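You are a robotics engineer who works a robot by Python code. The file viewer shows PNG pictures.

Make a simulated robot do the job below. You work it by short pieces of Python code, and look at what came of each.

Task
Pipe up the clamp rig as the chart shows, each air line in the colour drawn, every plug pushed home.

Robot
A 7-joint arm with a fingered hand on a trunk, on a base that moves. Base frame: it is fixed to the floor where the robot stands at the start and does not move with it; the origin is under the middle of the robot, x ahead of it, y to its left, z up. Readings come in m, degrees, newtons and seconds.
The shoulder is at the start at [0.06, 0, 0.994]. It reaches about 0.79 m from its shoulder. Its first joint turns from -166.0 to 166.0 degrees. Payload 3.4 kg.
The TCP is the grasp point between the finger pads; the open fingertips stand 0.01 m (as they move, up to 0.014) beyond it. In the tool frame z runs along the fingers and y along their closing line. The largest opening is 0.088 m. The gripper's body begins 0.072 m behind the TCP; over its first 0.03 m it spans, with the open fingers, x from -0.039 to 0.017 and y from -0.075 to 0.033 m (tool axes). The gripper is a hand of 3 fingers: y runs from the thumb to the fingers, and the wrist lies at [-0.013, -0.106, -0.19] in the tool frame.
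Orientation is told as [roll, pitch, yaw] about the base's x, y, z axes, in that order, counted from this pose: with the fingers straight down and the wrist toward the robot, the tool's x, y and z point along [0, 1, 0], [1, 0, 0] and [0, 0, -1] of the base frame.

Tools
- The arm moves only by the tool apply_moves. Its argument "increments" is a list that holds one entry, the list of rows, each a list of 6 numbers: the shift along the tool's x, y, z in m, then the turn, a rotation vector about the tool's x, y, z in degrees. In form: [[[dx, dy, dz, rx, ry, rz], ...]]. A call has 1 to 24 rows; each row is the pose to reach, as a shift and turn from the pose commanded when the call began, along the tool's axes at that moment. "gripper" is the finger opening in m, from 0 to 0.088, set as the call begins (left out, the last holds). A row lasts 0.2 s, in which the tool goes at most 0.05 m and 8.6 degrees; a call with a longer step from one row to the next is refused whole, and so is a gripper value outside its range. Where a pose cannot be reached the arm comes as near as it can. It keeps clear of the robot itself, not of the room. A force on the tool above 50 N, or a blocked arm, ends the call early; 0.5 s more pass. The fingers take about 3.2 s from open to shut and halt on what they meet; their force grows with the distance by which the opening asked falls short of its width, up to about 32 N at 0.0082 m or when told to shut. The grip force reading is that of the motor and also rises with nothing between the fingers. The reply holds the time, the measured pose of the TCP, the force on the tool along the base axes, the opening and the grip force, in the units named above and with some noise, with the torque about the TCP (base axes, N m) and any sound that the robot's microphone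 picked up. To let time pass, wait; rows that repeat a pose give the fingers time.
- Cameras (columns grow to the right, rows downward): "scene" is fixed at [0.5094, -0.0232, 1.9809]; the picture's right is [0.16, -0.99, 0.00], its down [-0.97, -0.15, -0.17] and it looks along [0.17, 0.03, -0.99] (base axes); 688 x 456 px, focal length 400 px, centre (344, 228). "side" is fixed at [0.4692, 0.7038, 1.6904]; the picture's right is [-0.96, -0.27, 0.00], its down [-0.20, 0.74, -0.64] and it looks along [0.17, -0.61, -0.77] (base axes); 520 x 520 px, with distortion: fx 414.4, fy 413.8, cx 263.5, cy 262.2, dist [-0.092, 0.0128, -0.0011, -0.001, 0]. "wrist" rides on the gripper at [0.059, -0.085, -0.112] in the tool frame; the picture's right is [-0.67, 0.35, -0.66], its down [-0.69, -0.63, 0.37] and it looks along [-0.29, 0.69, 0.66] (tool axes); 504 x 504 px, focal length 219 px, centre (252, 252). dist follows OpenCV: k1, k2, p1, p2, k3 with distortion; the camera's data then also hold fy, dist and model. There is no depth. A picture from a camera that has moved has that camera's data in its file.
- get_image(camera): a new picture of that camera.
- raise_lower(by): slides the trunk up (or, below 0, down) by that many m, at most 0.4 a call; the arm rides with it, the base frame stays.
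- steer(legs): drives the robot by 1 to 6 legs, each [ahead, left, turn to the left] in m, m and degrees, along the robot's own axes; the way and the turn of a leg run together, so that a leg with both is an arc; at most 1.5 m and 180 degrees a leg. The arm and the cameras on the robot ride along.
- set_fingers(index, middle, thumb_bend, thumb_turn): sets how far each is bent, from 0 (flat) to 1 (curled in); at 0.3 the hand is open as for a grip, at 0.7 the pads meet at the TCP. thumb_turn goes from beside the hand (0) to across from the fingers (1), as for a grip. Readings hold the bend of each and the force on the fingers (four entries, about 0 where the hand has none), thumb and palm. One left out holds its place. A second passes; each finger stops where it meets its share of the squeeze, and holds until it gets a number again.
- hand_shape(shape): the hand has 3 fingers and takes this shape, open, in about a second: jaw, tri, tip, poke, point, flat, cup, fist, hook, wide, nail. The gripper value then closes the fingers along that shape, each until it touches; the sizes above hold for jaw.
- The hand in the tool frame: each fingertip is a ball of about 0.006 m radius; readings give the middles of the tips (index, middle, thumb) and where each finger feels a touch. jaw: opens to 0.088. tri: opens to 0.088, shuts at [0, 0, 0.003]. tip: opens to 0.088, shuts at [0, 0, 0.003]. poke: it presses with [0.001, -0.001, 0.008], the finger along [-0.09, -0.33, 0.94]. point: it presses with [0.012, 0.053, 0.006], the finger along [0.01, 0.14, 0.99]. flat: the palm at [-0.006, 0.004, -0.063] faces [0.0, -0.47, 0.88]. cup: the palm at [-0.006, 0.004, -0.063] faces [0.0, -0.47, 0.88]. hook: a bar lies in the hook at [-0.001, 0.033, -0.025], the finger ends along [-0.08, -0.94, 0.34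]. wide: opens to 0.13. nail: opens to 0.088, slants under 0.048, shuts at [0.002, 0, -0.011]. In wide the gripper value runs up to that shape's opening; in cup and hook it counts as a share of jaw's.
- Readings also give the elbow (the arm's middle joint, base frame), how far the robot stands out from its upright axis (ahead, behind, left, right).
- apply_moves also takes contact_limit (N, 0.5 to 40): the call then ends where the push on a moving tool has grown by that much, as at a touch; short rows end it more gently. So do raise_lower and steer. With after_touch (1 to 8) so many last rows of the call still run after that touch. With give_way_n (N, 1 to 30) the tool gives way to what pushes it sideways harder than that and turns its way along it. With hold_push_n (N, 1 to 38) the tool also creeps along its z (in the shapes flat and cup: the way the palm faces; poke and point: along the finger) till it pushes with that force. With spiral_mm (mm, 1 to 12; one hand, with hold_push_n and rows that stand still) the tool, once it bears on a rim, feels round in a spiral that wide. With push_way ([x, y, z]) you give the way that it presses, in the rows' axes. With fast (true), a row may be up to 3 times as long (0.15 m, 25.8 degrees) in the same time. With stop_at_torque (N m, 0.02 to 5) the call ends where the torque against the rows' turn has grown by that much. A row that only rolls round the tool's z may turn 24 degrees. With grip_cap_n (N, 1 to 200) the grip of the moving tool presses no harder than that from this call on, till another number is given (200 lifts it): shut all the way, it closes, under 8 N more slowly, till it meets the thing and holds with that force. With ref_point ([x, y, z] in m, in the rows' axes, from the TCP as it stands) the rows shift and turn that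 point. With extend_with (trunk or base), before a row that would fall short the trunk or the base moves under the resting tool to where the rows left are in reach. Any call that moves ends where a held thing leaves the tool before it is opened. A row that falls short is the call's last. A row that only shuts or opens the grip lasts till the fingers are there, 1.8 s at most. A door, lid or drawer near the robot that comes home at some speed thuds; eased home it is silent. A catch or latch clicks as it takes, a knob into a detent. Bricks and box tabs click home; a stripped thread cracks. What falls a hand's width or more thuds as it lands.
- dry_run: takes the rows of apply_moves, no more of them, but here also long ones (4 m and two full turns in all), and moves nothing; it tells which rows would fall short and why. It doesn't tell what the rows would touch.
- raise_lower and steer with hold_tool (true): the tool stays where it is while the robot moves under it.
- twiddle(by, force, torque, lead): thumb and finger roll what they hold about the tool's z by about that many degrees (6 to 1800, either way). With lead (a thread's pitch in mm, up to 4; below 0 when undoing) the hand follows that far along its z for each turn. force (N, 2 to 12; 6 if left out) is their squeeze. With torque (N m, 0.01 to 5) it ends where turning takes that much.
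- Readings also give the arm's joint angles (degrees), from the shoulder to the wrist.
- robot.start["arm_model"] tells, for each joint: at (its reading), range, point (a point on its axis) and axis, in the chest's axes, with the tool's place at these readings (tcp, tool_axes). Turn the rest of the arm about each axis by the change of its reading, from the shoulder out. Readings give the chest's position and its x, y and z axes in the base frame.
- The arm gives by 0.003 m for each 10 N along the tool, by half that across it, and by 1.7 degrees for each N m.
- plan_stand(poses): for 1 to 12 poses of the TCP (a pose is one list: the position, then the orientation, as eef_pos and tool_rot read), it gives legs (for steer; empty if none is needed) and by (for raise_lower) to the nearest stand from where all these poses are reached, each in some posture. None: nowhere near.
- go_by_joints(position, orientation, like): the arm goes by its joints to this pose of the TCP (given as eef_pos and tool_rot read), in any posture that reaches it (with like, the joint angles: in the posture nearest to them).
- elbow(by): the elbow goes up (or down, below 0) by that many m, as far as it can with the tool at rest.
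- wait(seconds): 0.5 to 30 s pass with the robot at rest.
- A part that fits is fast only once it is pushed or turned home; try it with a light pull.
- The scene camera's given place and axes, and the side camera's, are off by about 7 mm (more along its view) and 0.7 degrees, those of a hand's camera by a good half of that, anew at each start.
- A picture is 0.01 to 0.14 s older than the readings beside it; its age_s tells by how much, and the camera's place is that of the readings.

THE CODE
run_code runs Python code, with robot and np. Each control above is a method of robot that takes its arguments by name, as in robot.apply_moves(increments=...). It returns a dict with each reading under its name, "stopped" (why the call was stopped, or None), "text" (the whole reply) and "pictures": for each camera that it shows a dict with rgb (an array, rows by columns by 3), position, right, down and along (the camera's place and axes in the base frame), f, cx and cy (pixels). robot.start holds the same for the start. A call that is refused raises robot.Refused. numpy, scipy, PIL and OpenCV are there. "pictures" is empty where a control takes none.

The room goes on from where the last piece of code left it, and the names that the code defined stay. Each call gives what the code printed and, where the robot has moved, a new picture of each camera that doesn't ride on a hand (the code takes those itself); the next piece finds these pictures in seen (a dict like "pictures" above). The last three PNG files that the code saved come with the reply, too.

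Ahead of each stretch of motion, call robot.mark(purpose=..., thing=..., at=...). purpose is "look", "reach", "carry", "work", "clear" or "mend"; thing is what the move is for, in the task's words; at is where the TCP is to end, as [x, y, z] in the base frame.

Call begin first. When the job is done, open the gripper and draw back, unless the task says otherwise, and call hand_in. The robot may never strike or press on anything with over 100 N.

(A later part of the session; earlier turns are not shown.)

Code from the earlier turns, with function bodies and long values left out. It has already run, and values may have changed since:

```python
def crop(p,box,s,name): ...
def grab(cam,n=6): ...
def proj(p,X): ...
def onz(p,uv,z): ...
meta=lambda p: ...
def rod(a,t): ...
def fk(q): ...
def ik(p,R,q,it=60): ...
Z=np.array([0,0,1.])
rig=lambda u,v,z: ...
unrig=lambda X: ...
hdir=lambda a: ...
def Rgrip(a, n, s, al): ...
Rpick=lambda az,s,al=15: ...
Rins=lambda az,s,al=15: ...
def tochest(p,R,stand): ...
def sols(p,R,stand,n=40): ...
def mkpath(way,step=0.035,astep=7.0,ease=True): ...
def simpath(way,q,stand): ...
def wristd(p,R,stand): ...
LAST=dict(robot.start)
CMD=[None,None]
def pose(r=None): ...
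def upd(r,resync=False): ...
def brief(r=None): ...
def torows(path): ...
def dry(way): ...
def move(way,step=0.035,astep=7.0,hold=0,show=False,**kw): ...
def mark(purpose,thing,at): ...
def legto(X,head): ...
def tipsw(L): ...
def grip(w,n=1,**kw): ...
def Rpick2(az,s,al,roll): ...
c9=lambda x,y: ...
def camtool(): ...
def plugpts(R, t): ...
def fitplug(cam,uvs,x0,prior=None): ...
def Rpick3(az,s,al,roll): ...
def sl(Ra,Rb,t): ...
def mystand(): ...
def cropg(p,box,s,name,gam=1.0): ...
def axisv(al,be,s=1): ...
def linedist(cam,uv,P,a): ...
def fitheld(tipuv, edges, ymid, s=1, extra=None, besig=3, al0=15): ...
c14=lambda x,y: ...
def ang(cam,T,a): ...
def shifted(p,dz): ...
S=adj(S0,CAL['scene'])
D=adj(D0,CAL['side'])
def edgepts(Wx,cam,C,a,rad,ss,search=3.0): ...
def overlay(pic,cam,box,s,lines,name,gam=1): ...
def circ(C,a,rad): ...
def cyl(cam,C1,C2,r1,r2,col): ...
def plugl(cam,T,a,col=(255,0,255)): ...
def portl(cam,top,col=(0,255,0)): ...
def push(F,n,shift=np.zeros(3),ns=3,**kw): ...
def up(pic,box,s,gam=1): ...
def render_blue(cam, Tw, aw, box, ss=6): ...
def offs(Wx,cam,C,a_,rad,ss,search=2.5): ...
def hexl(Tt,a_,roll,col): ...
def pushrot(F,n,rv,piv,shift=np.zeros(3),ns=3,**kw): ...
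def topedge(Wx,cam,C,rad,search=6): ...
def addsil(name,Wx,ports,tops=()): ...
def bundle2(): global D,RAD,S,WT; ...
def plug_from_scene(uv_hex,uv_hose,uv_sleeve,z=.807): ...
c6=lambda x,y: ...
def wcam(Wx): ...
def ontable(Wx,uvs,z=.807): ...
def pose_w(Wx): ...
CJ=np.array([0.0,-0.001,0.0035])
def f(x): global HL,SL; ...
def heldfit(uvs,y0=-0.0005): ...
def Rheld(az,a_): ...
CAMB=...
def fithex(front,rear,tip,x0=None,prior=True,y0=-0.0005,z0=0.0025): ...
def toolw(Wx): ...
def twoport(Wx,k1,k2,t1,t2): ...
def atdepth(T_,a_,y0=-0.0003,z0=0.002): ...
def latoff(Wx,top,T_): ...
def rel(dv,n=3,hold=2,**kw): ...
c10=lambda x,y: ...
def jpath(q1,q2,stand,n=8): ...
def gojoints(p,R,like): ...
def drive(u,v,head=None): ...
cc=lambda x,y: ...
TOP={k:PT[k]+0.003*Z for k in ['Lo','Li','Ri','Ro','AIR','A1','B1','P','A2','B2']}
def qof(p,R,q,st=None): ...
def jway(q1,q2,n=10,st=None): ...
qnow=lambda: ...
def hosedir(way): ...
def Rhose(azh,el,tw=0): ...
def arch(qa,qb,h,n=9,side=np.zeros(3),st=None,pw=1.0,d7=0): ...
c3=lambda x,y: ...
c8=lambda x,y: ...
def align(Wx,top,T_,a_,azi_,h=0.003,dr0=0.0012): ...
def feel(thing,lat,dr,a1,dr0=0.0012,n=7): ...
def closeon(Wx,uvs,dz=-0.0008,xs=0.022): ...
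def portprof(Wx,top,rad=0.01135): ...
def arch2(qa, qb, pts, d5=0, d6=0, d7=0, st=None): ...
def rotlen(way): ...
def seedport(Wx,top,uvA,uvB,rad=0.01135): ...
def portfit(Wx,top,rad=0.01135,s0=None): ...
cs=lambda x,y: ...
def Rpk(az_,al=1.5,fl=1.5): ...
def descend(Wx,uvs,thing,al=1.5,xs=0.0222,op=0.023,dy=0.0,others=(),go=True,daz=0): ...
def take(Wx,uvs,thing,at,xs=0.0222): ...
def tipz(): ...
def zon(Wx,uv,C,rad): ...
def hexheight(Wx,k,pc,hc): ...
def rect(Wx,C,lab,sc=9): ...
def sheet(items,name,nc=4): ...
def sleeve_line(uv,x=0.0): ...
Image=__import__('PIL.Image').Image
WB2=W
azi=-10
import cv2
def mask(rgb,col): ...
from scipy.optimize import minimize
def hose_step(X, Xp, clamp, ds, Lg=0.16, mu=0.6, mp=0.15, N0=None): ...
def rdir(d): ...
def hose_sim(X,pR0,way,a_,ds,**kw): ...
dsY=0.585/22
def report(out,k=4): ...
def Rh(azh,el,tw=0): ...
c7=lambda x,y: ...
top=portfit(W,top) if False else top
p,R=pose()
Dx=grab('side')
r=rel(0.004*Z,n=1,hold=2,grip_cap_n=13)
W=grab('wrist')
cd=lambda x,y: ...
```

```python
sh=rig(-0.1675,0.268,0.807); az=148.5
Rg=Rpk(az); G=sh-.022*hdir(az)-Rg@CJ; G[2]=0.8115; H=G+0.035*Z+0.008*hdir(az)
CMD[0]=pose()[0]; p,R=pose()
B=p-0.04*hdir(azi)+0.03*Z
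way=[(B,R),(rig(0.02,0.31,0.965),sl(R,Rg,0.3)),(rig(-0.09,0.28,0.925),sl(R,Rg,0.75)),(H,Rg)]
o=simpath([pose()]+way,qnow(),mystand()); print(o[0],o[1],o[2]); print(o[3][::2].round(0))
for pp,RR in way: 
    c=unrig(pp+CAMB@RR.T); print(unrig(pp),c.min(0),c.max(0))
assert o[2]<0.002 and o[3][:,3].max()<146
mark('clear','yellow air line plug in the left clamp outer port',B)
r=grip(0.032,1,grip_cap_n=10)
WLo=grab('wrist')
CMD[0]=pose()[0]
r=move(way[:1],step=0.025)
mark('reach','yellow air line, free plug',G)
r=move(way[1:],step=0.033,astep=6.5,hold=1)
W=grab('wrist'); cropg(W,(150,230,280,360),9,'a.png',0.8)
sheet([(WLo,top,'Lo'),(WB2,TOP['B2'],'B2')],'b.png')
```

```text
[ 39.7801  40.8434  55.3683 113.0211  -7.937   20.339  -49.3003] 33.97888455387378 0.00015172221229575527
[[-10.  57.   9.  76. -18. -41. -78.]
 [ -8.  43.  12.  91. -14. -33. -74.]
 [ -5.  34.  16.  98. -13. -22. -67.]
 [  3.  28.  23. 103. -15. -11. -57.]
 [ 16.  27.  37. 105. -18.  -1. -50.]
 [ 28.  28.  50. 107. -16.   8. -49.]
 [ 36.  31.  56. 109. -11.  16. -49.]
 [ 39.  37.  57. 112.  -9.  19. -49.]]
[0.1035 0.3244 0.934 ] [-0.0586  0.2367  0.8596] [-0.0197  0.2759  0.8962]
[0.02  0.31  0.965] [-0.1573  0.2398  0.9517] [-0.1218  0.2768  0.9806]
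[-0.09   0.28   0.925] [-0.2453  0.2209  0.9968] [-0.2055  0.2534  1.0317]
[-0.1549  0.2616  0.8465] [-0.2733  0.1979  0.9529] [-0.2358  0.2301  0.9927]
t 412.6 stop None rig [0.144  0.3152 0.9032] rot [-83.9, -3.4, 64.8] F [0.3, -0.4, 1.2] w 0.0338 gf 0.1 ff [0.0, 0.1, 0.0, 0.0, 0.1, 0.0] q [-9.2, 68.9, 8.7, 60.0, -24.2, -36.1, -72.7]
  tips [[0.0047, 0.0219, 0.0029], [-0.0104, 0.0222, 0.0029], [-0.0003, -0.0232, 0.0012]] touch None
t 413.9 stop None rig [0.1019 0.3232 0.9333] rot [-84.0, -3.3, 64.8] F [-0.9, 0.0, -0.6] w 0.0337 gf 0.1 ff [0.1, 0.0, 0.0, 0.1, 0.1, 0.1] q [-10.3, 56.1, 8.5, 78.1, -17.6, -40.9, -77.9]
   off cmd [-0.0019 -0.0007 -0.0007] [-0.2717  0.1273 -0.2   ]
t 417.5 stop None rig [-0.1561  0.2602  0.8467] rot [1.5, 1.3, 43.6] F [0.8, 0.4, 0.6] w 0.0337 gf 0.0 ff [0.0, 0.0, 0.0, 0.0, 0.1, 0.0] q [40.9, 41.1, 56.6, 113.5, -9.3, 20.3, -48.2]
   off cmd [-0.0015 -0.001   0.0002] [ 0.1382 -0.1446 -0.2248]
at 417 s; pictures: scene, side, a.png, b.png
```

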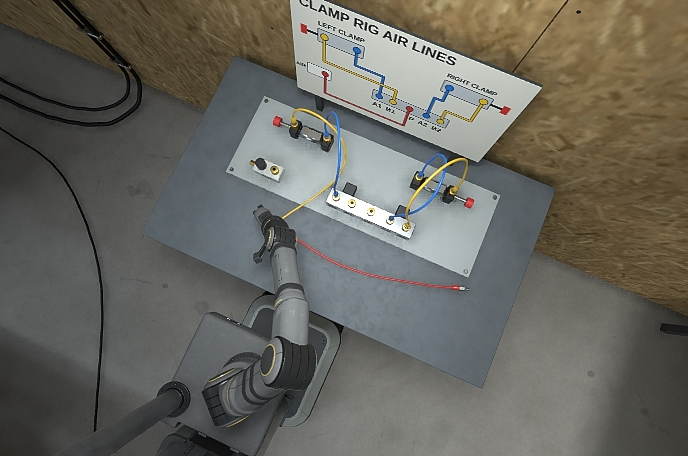

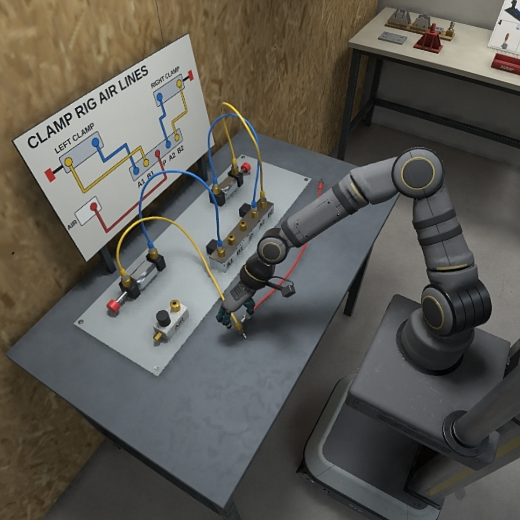

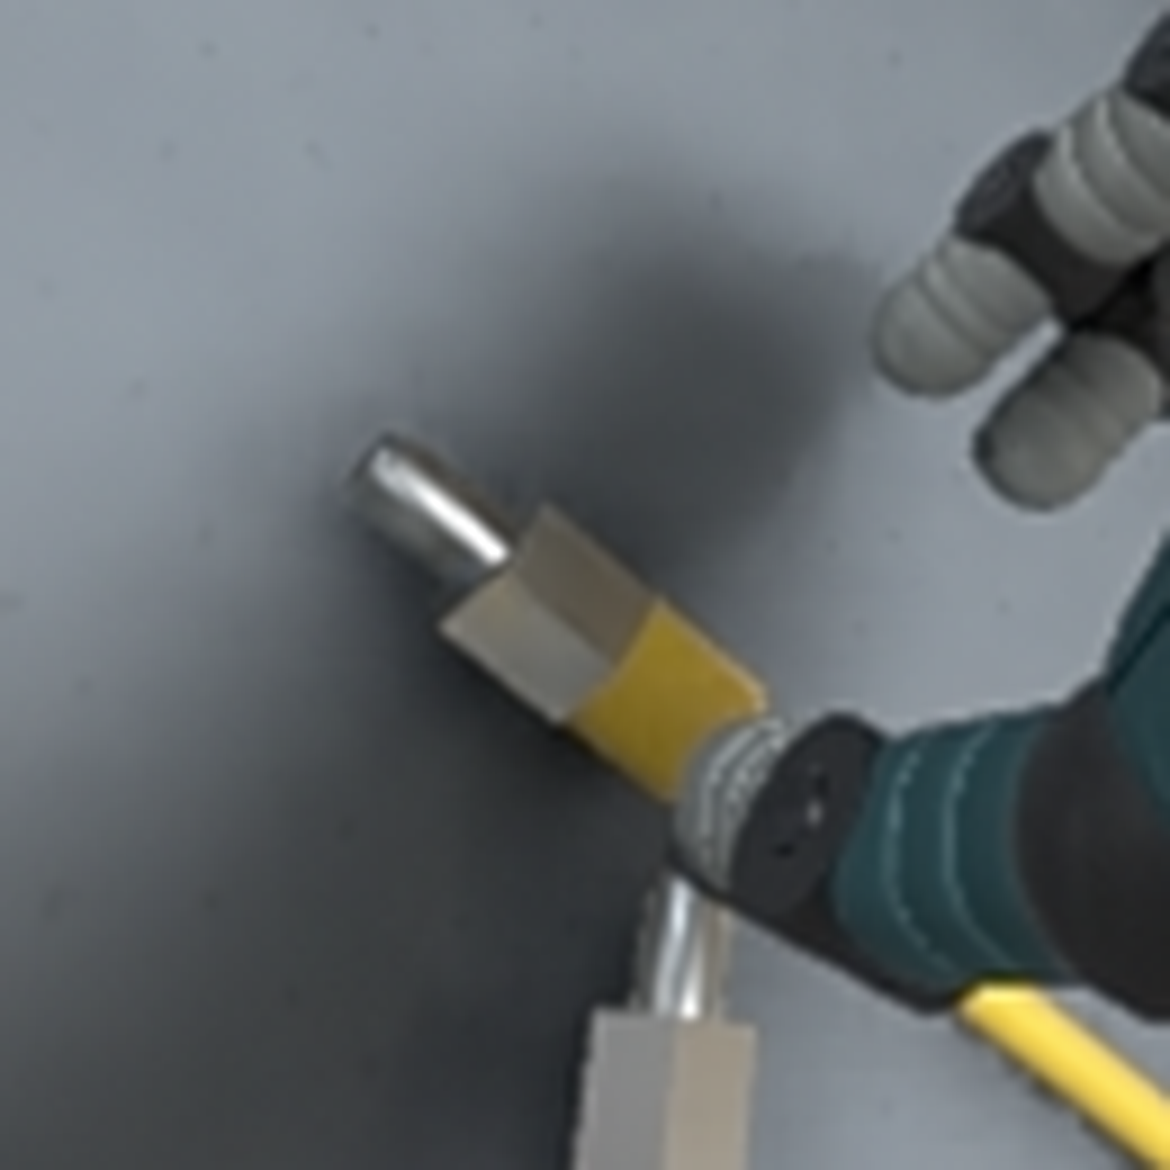

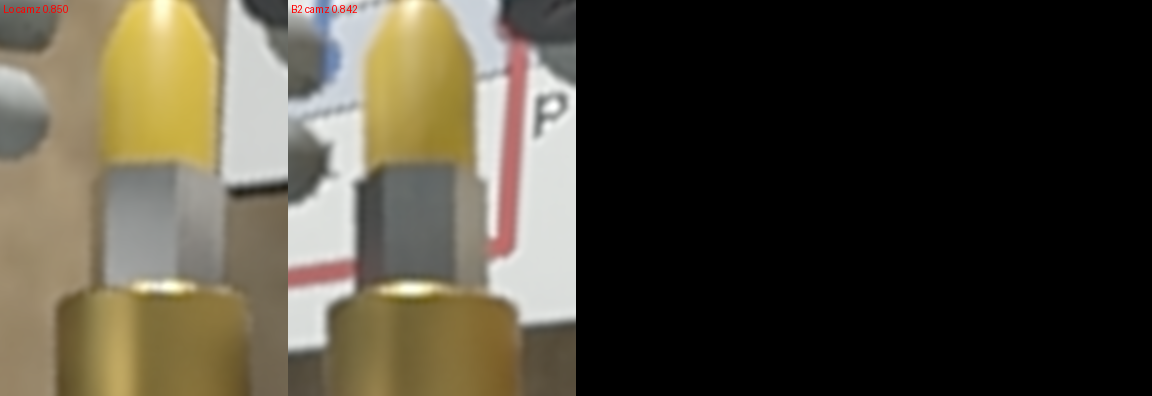

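```python
uvs=[cc(440,625),cc(505,570),cc(545,505),cc(557,724),cc(620,668),cc(660,600),cc(368,458)]
o=descend(W,uvs,'yellow air line, free plug',dy=-0.0008,others=[cc(685,880),cc(680,950),cc(675,1020)],go=False)
sh,az=o; Wh_yt=W
ex=hdir(az); ey=hdir(az-90)
for n_,uv in [('nip',(685,880)),('nip',(680,950)),('rsh',(674,1022)),('hexL',(590,1012)),('hex rear',(662,1170)),('hose1',(985,1005)),('hose2',(1160,1140))]:
    P=onz(W,cc(*uv),0.807); print(n_,unrig(P),'x %.4f y %.4f'%((P-sh)@ex,(P-sh)@ey))
Rg=Rpk(az); G=sh-.0222*hdir(az)-Rg@CJ; G[2]=0.8115
print(CJ,'G rel',(G-sh)@ex,(G-sh)@ey)
cropg(W,(150,230,350,430),5,'a.png',0.8)
```

```text
shoulder [0.6519 0.238  0.807 ] axis [-0.6896  0.7242  0.0002] eul [-176.2886   -0.0108  133.5987] rms 0.2922366964014764
rig [-0.1702  0.2703  0.807 ] az 148.27388211838363
clearance [0.0323 0.0274 0.0151]
nip [-0.1467  0.2441  0.807 ] x -0.0337 y -0.0100
nip [-0.1473  0.2381  0.807 ] x -0.0364 y -0.0153
rsh [-0.1479  0.2322  0.807 ] x -0.0390 y -0.0207
hexL [-0.1563  0.233   0.807 ] x -0.0314 y -0.0244
hex rear [-0.149   0.2207  0.807 ] x -0.0441 y -0.0311
hose1 [-0.1119  0.2337  0.807 ] x -0.0688 y -0.0005
hose2 [-0.0894  0.2209  0.807 ] x -0.0947 y 0.0005
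[ 0.     -0.001   0.0035] G rel -0.02229161931907751 0.00109124524840067
at 417 s; pictures: a.png
```

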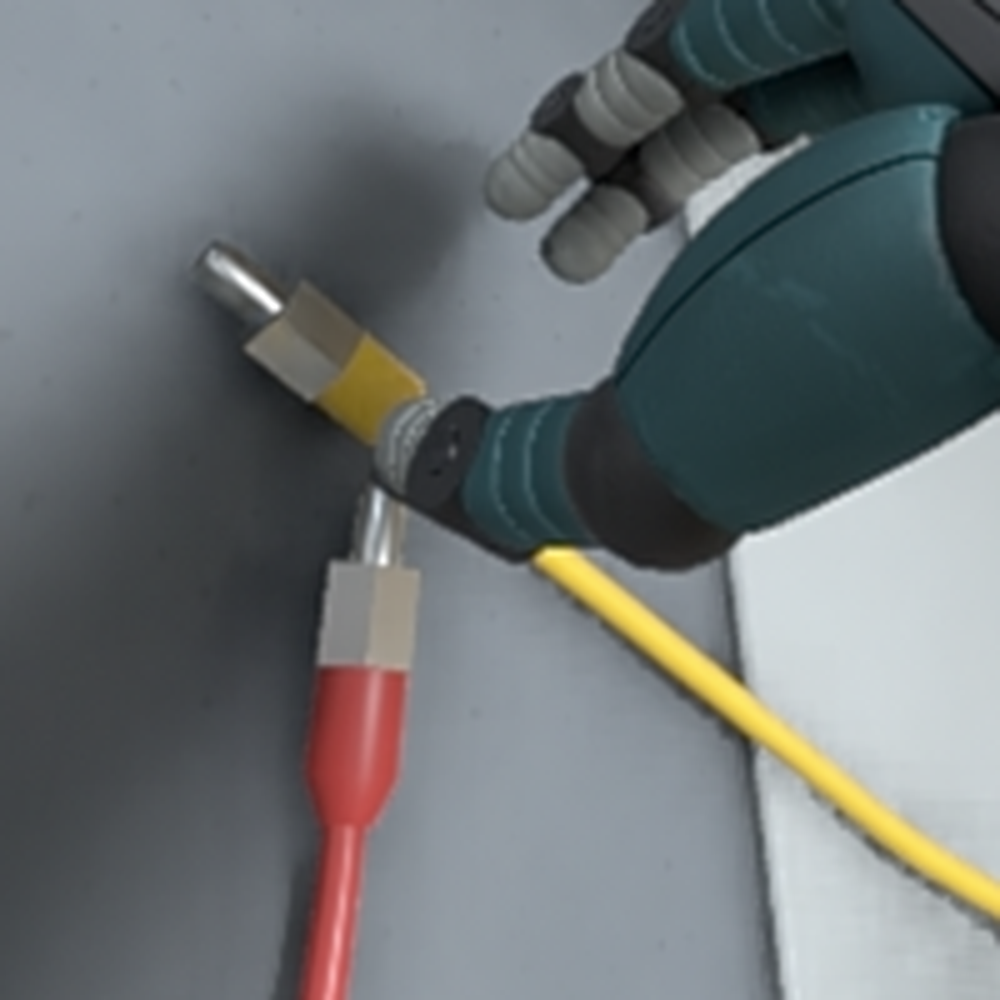

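```python
sh,az=descend(W,uvs,'yellow air line, free plug',dy=-0.0005,xs=0.0212,others=[cc(685,880),cc(680,950),cc(675,1020)])
W=grab('wrist'); cropg(W,(170,230,300,360),9,'a.png',0.8)
```

```text
shoulder [0.6519 0.238  0.807 ] axis [-0.6896  0.7242  0.0002] eul [-176.2886   -0.0108  133.5987] rms 0.2922366964014764
rig [-0.1702  0.2703  0.807 ] az 148.27388211838363
clearance [0.0331 0.0278 0.0158]
cmd-meas [ 0.0022  0.0004 -0.001 ]
t 418.9 stop None rig [-0.1509  0.2614  0.8133] rot [1.5, 1.2, 43.8] F [-0.8, -0.6, 0.1] w 0.0218 gf 0.1 ff [0.0, 0.0, 0.0, 0.0, 0.0, 0.1] q [36.9, 46.5, 51.5, 111.7, -11.7, 16.6, -49.1]
   off cmd [0.0013 0.0015 0.0015] [ 0.2073 -0.2169  0.2013]
t 420.2 stop None rig [-0.1511  0.2612  0.8094] rot [1.6, 1.1, 43.8] F [0.3, -0.4, 2.2] w 0.0234 gf 0.2 ff [0.3, 1.6, 0.1, 0.1, 0.7, 0.1] q [36.7, 46.9, 51.2, 111.6, -11.9, 16.2, -49.2]
  meanF [0.19, 0.45, 1.16] touch [None, [-0.0114, 0.0155, 0.0094], [0.0036, -0.0208, 0.0103]] | []
at 420 s; pictures: scene, side, a.png
```

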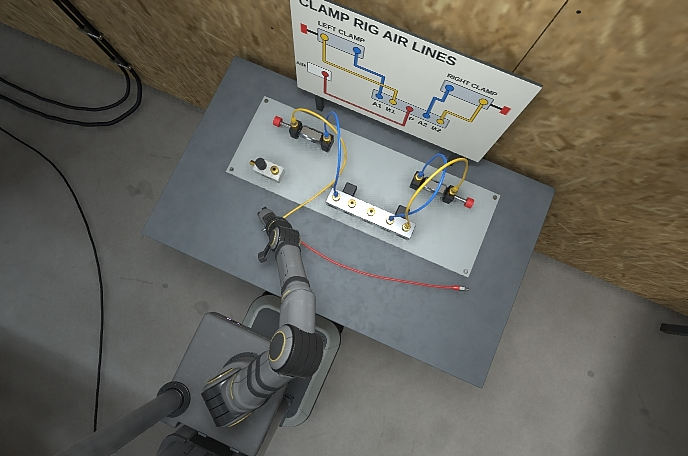

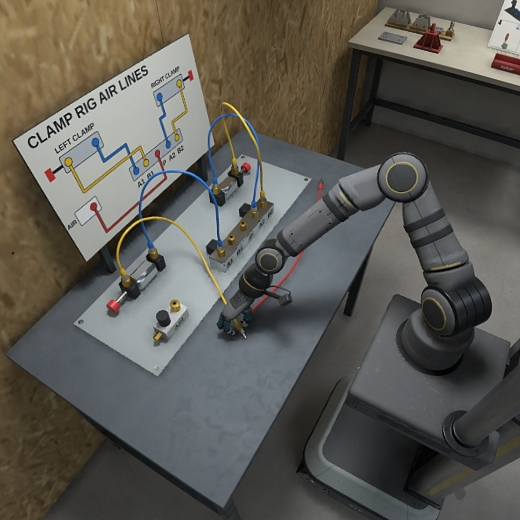

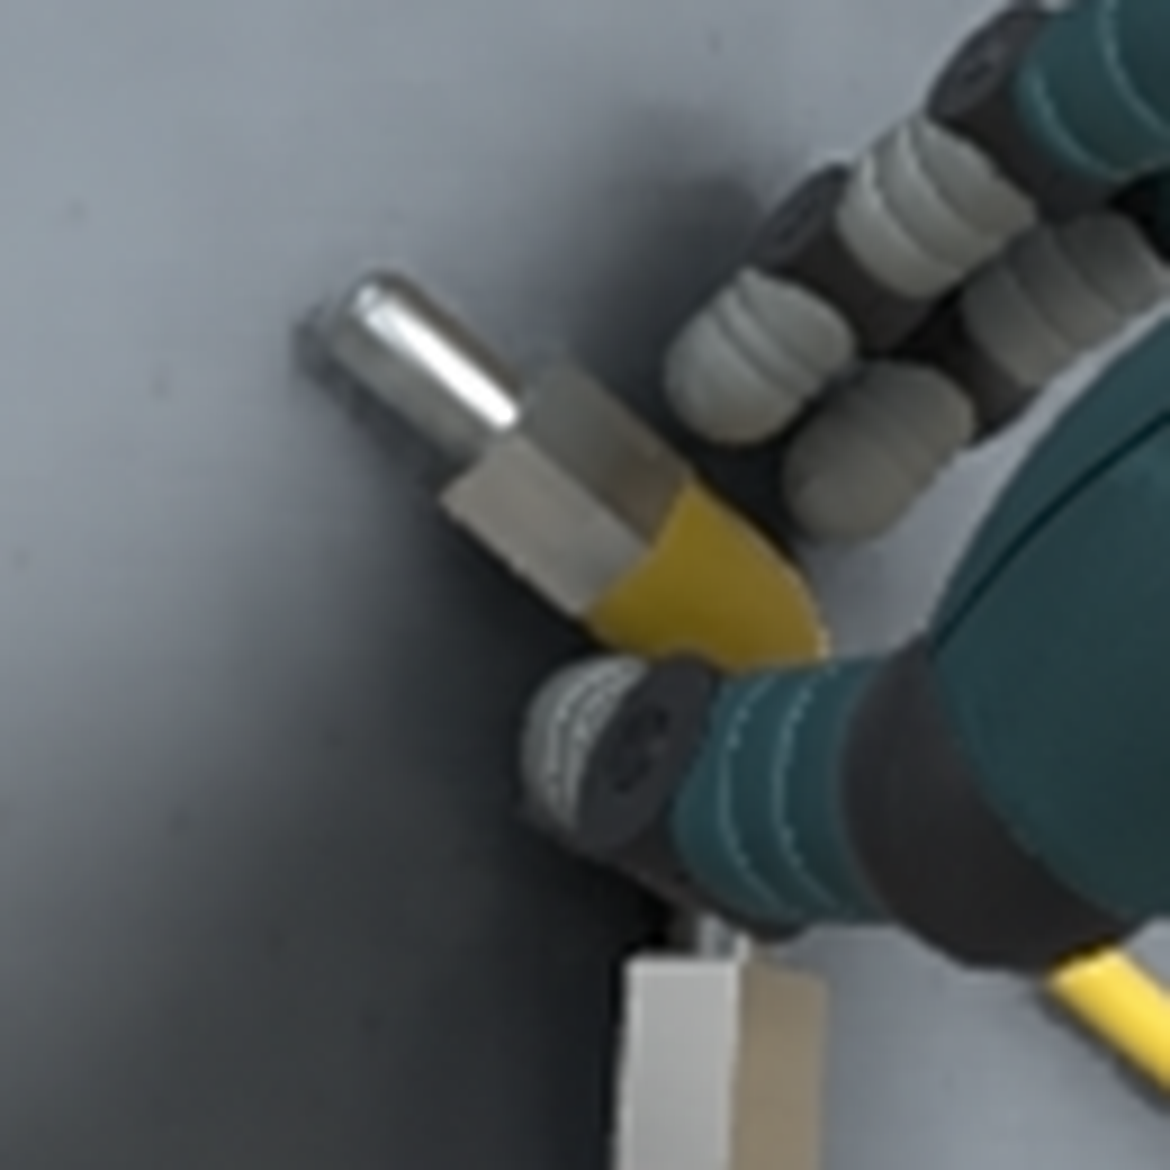

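```python
azi=-4; k='B1'
Rb=Rheld(azi,axisv(3.5,-4)); Gb=TOP[k]+0.012*Z-Rb@np.array([0.0375,0.0005,0.003])
uvs=[c9(441,497),c9(512,435),c9(562,363),c9(580,618),c9(648,550),c9(693,478),c9(348,293)]
o=take(W,uvs,'yellow air line, free plug',Gb,xs=0.023)
W=grab('wrist'); cropg(W,(170,215,300,345),9,'a.png',0.8)
```

```text
shoulder [0.6537 0.2381 0.8069] axis [-0.6992  0.7149 -0.0018] eul [178.68     0.101  134.3667] rms 1.0432323299576547
rig [-0.1684  0.2709  0.8069] az 149.04193609767
shoulder in tool [ 0.0199 -0.0016  0.003 ] [ 0.9996 -0.0076  0.026 ]
at 420 s; pictures: a.png
```

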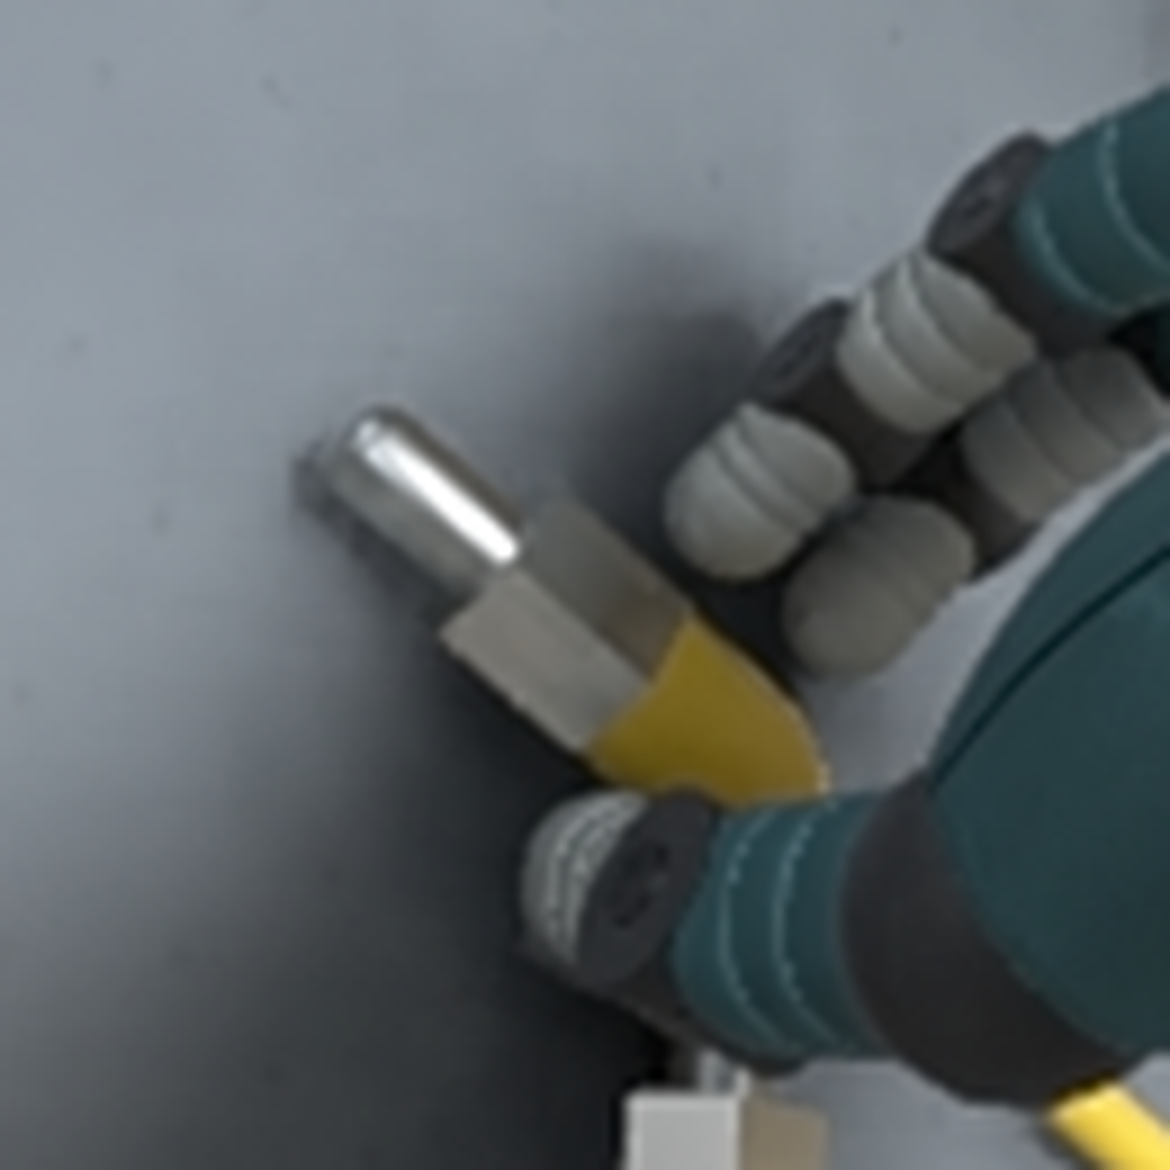

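```python
r=rel(-0.0024*hdir(az)+0.0008*Z,n=1,hold=0)
r=push(5,4,gripper=0.016)
r=rel(0.0008*Z,n=1,hold=2,gripper=0.0,grip_cap_n=10); print(LAST['fingertips'],LAST.get('touch'))
if LAST['grip_width']>=0.0078:
    mark('carry','yellow air line, free plug to B1',Gb); p_,R_=CMD; move([(p_+0.02*Z,R_)],step=0.007); print(LAST['fingertips'],LAST.get('touch'))
W=grab('wrist'); cropg(W,(170,215,300,345),9,'a.png',0.8)
```

```text
t 420.8 stop None rig [-0.1502  0.2611  0.8106] rot [1.6, 1.2, 43.8] F [-0.1, 1.3, 2.6] w 0.0228 gf 0.0 ff [0.0, 2.6, 0.0, 0.1, 0.0, 0.0] q [36.7, 47.0, 51.2, 111.3, -11.9, 16.5, -49.3]
  meanF None []
t 423.1 stop None rig [-0.1485  0.26    0.8082] rot [1.7, 1.4, 43.6] F [-0.1, 0.6, 5.2] w 0.0167 gf 4.8 ff [2.2, 3.0, 0.0, 0.0, 1.3, 0.0] q [36.4, 47.3, 50.9, 110.8, -11.9, 16.7, -49.3]
  meanF [0.08, 0.44, 5.8] touch [[0.0071, 0.0136, 0.0078], [-0.0103, 0.0101, 0.0088], [0.0019, -0.0107, 0.0058]] | []
t 423.9 stop None rig [-0.1489  0.26    0.8087] rot [1.7, 1.2, 43.7] F [1.6, 1.0, 4.0] w 0.0121 gf 10.2 ff [8.7, 2.5, 0.0, 0.1, 7.1, 0.0] q [36.6, 47.2, 51.1, 111.0, -11.8, 16.8, -49.3]
  meanF [1.07, 1.42, 4.6] []
[[0.0051, 0.0126, 0.0033], [-0.0105, 0.0114, 0.0023], [0.0006, -0.0088, 0.0022]] [[0.0058, 0.0118, 0.0059], [-0.0083, 0.0079, 0.0032], [-0.0002, -0.0055, 0.0024]]
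t 425.2 stop None rig [-0.1503  0.2601  0.8288] rot [1.7, 1.4, 43.7] F [0.0, -0.8, 0.1] w 0.0123 gf 9.7 ff [5.2, 2.8, 0.0, 0.1, 7.9, 0.0] q [38.2, 44.5, 53.3, 111.4, -10.8, 19.1, -48.7]
   off cmd [-0.0014  0.0004  0.0001] [0.2137 0.0656 0.0963]
[[0.0045, 0.0121, 0.0031], [-0.0085, 0.0104, 0.0024], [0.0007, -0.0108, 0.0022]] [[0.0049, 0.0084, 0.0031], [-0.0066, 0.0071, 0.0014], [0.0007, -0.004, 0.0025]]
at 425 s; pictures: scene, side, a.png
```

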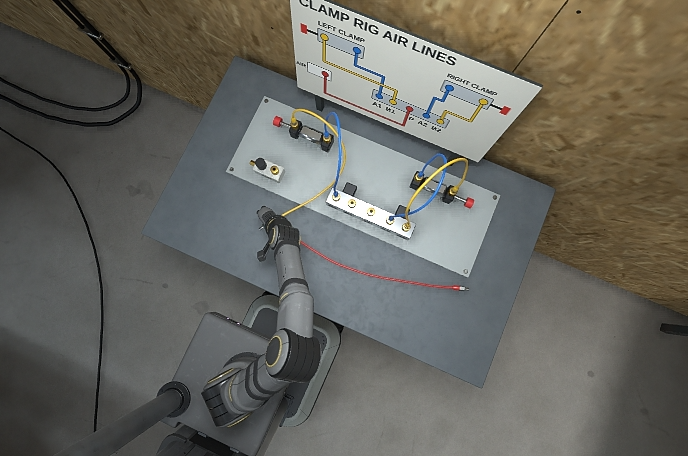

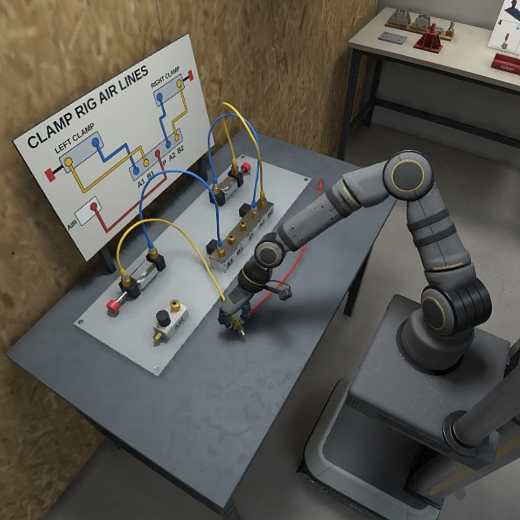

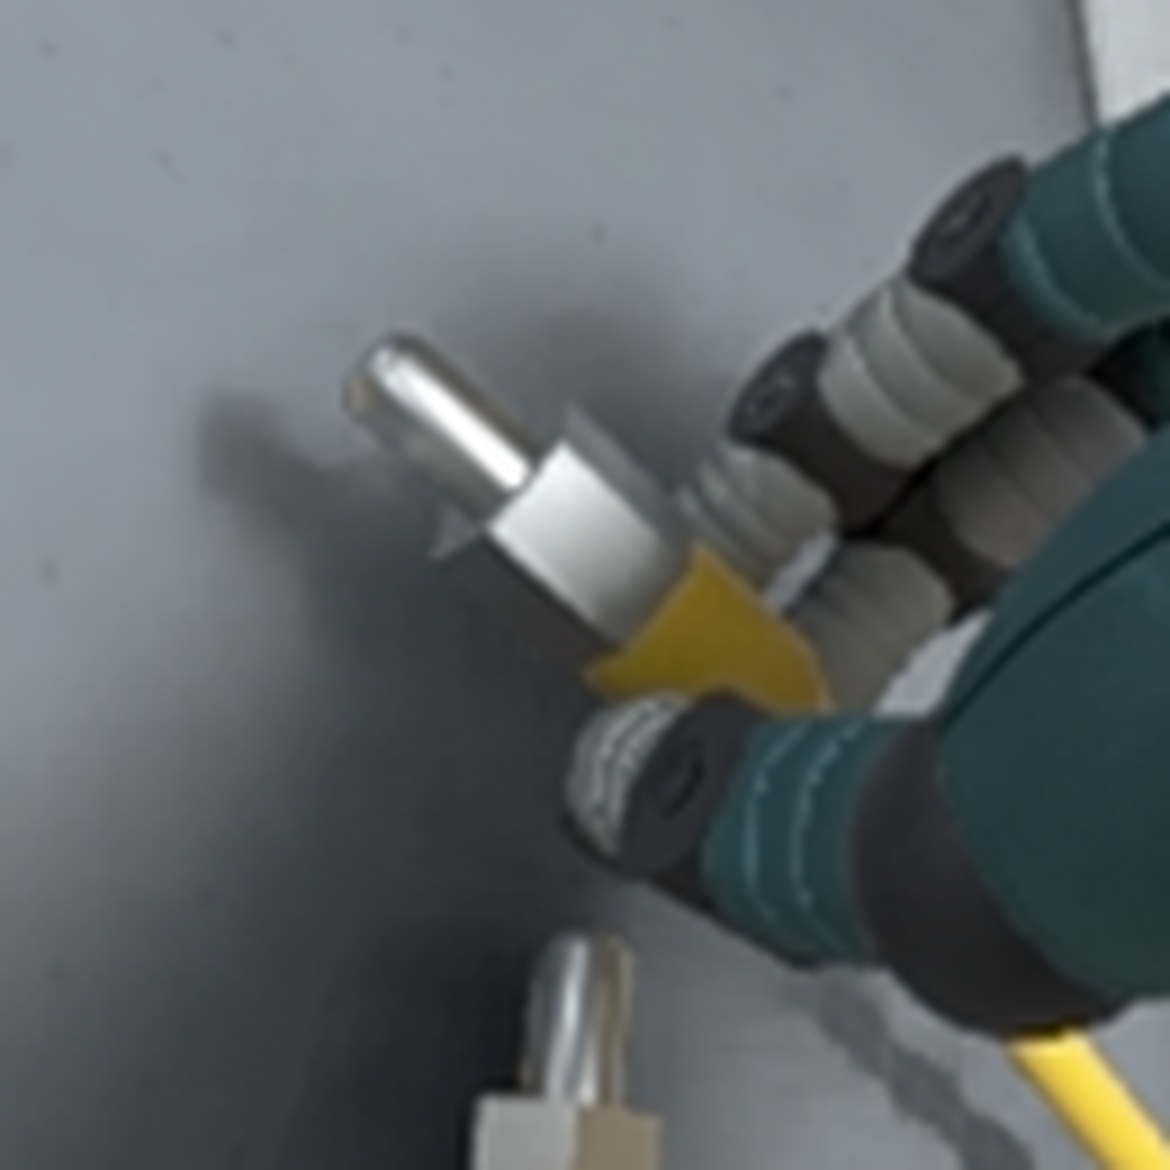

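```python
fr={0:c8(433,560),60:c8(487,528),120:c8(563,443),180:c8(570,403)}
re={0:c8(570,683),60:c8(620,648),120:c8(697,562)}
T,a=fithex(fr,re,c8(366,358),prior=False); T=atdepth(T,a,0.002,0.0027); print(T,a)
def arch_step(X,cA,cB,ds,Lg=0.14,obst=None):
    n=len(X); EI=Lg**3; kb=EI/ds**3; ks=6000.
    def f(x):
        Y=np.vstack([cA,x.reshape(-1,3),cB]); g=np.zeros_like(Y)
        e=np.diff(Y,axis=0); l=np.linalg.norm(e,axis=1); t=e/l[:,None]
        E=0.5*ks*((l-ds)**2).sum(); ge=ks*(l-ds)[:,None]*t
        dt=np.diff(t,axis=0); E+=0.5*kb*ds*ds*(dt**2).sum()
        gt=np.zeros_like(t); gt[1:]+=kb*ds*ds*dt; gt[:-1]-=kb*ds*ds*dt
        ge+=(gt-(gt*t).sum(1)[:,None]*t)/l[:,None]; g[1:]+=ge; g[:-1]-=ge
        E+=ds*Y[:,2].sum(); g[:,2]+=ds
        pen=np.maximum(0,0.805-Y[:,2]); E+=300*(pen**2).sum(); g[:,2]-=600*pen
        d=Y-X; E+=0.02*(d**2).sum(); g+=0.04*d
        if obst is not None:
            dv=Y[:,None]-obst[None]; dd=np.linalg.norm(dv,axis=2); pn=np.maximum(0,0.02-dd); E+=20*(pn**2).sum(); g-=(40*pn[...,None]*dv/dd[...,None]).sum(1)
        return E,g[2:-2].ravel()
    r_=minimize(f,X[2:-2].ravel(),jac=True,method='L-BFGS-B',options=dict(maxiter=800,maxfun=2000,ftol=1e-14,gtol=1e-5,maxcor=30))
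    return np.vstack([cA,r_.x.reshape(-1,3),cB])
def mkarch(k1,k2,h,n=60):
    A_=unrig(TOP[k1]);B_=unrig(TOP[k2]); th=np.linspace(0,np.pi,n)
    P=A_+(B_-A_)*((1-np.sign(np.cos(th))*np.abs(np.cos(th))**0.7)/2)[:,None]; P[:,2]+=(h-P[:,2])*np.sin(th)**0.8
    s=np.r_[0,np.cumsum(np.linalg.norm(np.diff(P,axis=0),axis=1))]; ss=np.linspace(0,s[-1],n)
    return np.array([np.interp(ss,s,P[:,i]) for i in range(3)]).T
blue=mkarch('Li','A1',1.085)
def arch_sim(X,pR0,way,a_,ds,cB,**kw):
    out=[]; pa,Ra=pR0
    for pb,Rb_ in way:
        m=max(2,int(np.linalg.norm(pb-pa)/0.012))
        for s in np.linspace(0,1,m+1)[1:]:
            pp=pa+(pb-pa)*s; RR=sl(Ra,Rb_,s); d=rdir(-RR@a_); c1=unrig(pp)+0.012*d
            X=arch_step(X,np.array([c1-ds*d,c1]),cB,ds,**kw)
        out.append(X); pa,Ra=pb,Rb_
    return out
p,R=pose()
P0=np.array([unrig(p),(-0.05,0.2,0.83),(0.03,0.15,0.86),(0.11,0.13,0.94),(0.15,0.2,1.02),(0.146,0.29,0.99),(0.144,0.315,0.91)])
s=np.r_[0,np.cumsum(np.linalg.norm(np.diff(P0,axis=0),axis=1))]; ss=np.linspace(0.012,s[-1],23)
Xi=np.array([np.interp(ss,s,P0[:,i]) for i in range(3)]).T
cB=np.array([(0.144,0.315,0.91),(0.144,0.315,0.91-dsY)]); d=rdir(-R@a); c1=unrig(p)+0.012*d
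Xi=np.vstack([c1-dsY*d,Xi,cB[1]])
for _ in range(3): Xi=arch_step(Xi,np.array([c1-dsY*d,c1]),cB,dsY,obst=blue)
wB=[(rig(-0.19,0.25,0.97),sl(R,Rb,0.4)),(rig(-0.14,0.14,1.0),sl(R,Rb,0.8)),(Gb+0.03*Z-0.04*hdir(azi),Rb),(Gb,Rb)]
oB=arch_sim(Xi,(p,R),wB,a,dsY,cB,obst=blue)
Sx=grab('scene'); Dx=grab('side')
def drawl(cam,img,box,sc,lines,name):
    im=cv2.resize(np.ascontiguousarray(img[box[1]:box[3],box[0]:box[2]]).astype(np.uint8),None,fx=sc,fy=sc,interpolation=cv2.INTER_CUBIC)
    cols=[(255,255,255),(255,0,255),(0,255,0),(255,128,0),(0,255,255),(255,0,0),(0,0,0)]
    for L,c_ in zip(lines,cols):
        uv=(proj(cam,np.array([rig(*x) for x in L]))-np.array(box[:2]))*sc
        cv2.polylines(im,[uv.astype(np.int32)],False,c_,1,cv2.LINE_AA)
    Image.fromarray(im).save(name)
drawl(S,Sx['rgb'],(200,70,420,270),5,[Xi]+oB+[blue],'s.png'); drawl(D,Dx['rgb'],(80,130,320,370),4,[Xi]+oB+[blue],'d.png')
o=simpath([pose()]+wB,qnow(),mystand()); print(o[0],o[1],o[2]); print(o[3][::2].round(0))
for pp,RR in wB: 
    c=unrig(pp+CAMB@RR.T); print(unrig(pp),c.min(0),c.max(0))
```

```text
tip [0.0363 0.0039 0.003 ] at x=0 [0.     0.0029 0.    ] al 4.6 be 1.6 rms 0.84
[0.0361 0.0049 0.0042] [0.9963 0.0286 0.0809]
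[ 73.8177  74.8401  62.5529 105.1283 -96.3891 -30.4223 -71.3889] 0.0 0.000578697614698658
[[ 44.  37.  59. 118. -10.  16. -50.]
 [ 63.  27.  79. 128.  -7.  12. -53.]
 [ 87.  23. 104. 135.  -8.   7. -56.]
 [104.  23. 122. 141. -11.  -0. -57.]
 [111.  25. 124. 145. -17.  -8. -62.]
 [109.  32. 113. 147. -29. -15. -69.]
 [104.  42.  98. 145. -46. -20. -76.]
 [ 95.  57.  80. 135. -70. -22. -79.]
 [ 82.  70.  66. 115. -94. -29. -73.]]
[-0.19  0.25  0.97] [-0.3586  0.1827  1.0128] [-0.3203  0.2172  1.042 ]
[-0.14  0.14  1.  ] [-0.3102  0.0521  0.9583] [-0.2715  0.0903  0.9903]
[-0.0471  0.062   0.9495] [-0.1992 -0.0399  0.8686] [-0.1595 -0.0007  0.9058]
[-0.0072  0.0592  0.9195] [-0.1593 -0.0426  0.8386] [-0.1196 -0.0035  0.8758]
at 425 s; pictures: s.png, d.png
```

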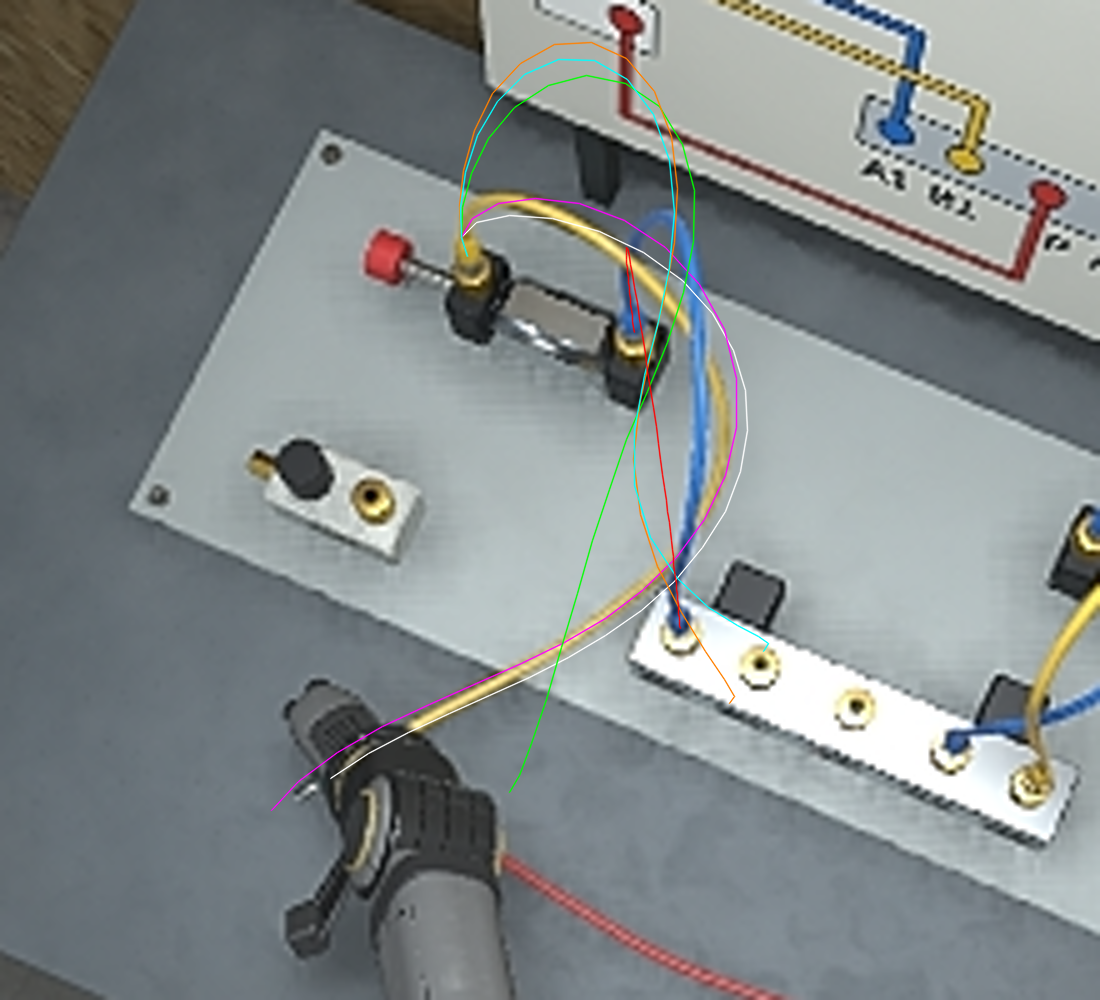

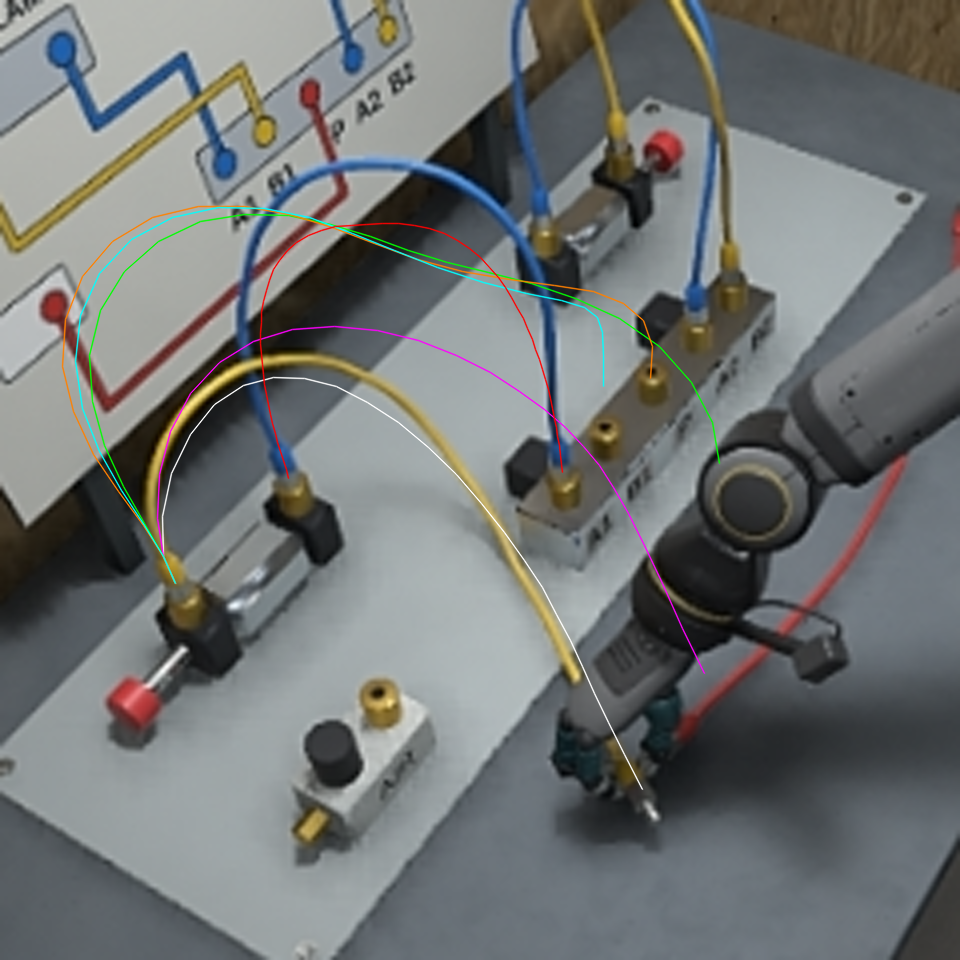

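```python
blue=mkarch('Li','A1',1.125); blue[:,1]-=0.02*(blue[:,2]-0.87)/0.25
ap=axisv(4.0,-2); Rb=Rheld(azi,ap); Gb=TOP[k]+0.012*Z-Rb@np.array([0.0368,0.002,0.0035])
cands={'1':[(rig(-0.18,0.27,1.0),sl(R,Rb,0.45)),(rig(-0.09,0.17,1.05),sl(R,Rb,0.85)),(Gb+0.06*Z-0.03*hdir(azi),Rb),(Gb,Rb)],
'2':[(rig(-0.16,0.27,0.98),sl(R,Rb,0.5)),(rig(-0.08,0.17,1.02),sl(R,Rb,0.9)),(Gb+0.05*Z-0.03*hdir(azi),Rb),(Gb,Rb)]}
for n_,wB in cands.items():
    oB=arch_sim(Xi,(p,R),wB,a,dsY,cB,obst=blue)
    drawl(D,Dx['rgb'],(60,110,320,370),4,[Xi]+oB+[blue],'d%s.png'%n_)
    if n_=='1': drawl(S,Sx['rgb'],(200,50,420,250),5,[Xi]+oB+[blue],'s.png')
    o=simpath([pose()]+wB,qnow(),mystand()); print(o[0],o[1],o[2]); print(o[3][::2].round(0))
    print(oB[-1][::3].round(3).tolist())
```

```text
[ 71.0433  69.1695  58.5145 105.3911 -91.9382 -33.5972 -72.1237] 8.18818273378244 0.00018795608238742119
[[ 43.  37.  59. 118. -10.  16. -49.]
 [ 57.  26.  75. 126.  -7.  12. -51.]
 [ 79.  20. 100. 131.  -6.   9. -53.]
 [101.  19. 123. 135. -10.   5. -53.]
 [115.  20. 136. 138. -15.  -2. -55.]
 [112.  22. 128. 139. -23.  -9. -60.]
 [101.  27. 110. 136. -36. -16. -64.]
 [ 92.  34.  93. 132. -52. -23. -68.]
 [ 86.  51.  76. 123. -78. -26. -67.]
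 [ 77.  63.  63. 112. -90. -33. -70.]]
[[-0.007, 0.06, 0.904], [-0.016, 0.069, 0.982], [-0.012, 0.105, 1.052], [0.044, 0.134, 1.098], [0.119, 0.155, 1.104], [0.171, 0.207, 1.077], [0.177, 0.266, 1.026], [0.155, 0.305, 0.961], [0.144, 0.315, 0.883]]
[ 65.7624  62.3183  51.1756 105.3919 -85.4499 -40.7831 -71.8441] 7.630951893166014 0.0001967407593170576
[[ 41.  39.  57. 116. -11.  16. -49.]
 [ 49.  29.  67. 123. -10.  11. -51.]
 [ 62.  22.  82. 128. -10.   5. -53.]
 [ 79.  18. 100. 133. -11.  -1. -55.]
 [ 95.  16. 115. 138. -13.  -9. -59.]
 [ 97.  17. 114. 139. -19. -17. -64.]
 [ 89.  19.  97. 138. -33. -26. -65.]
 [ 79.  26.  79. 134. -47. -34. -70.]
 [ 78.  41.  66. 125. -69. -37. -70.]
 [ 72.  54.  55. 113. -84. -41. -70.]]
[[-0.007, 0.06, 0.904], [-0.016, 0.069, 0.982], [-0.012, 0.105, 1.052], [0.044, 0.134, 1.098], [0.119, 0.155, 1.104], [0.171, 0.207, 1.077], [0.177, 0.266, 1.026], [0.155, 0.305, 0.961], [0.144, 0.315, 0.883]]
at 425 s; pictures: d1.png, s.png, d2.png
```

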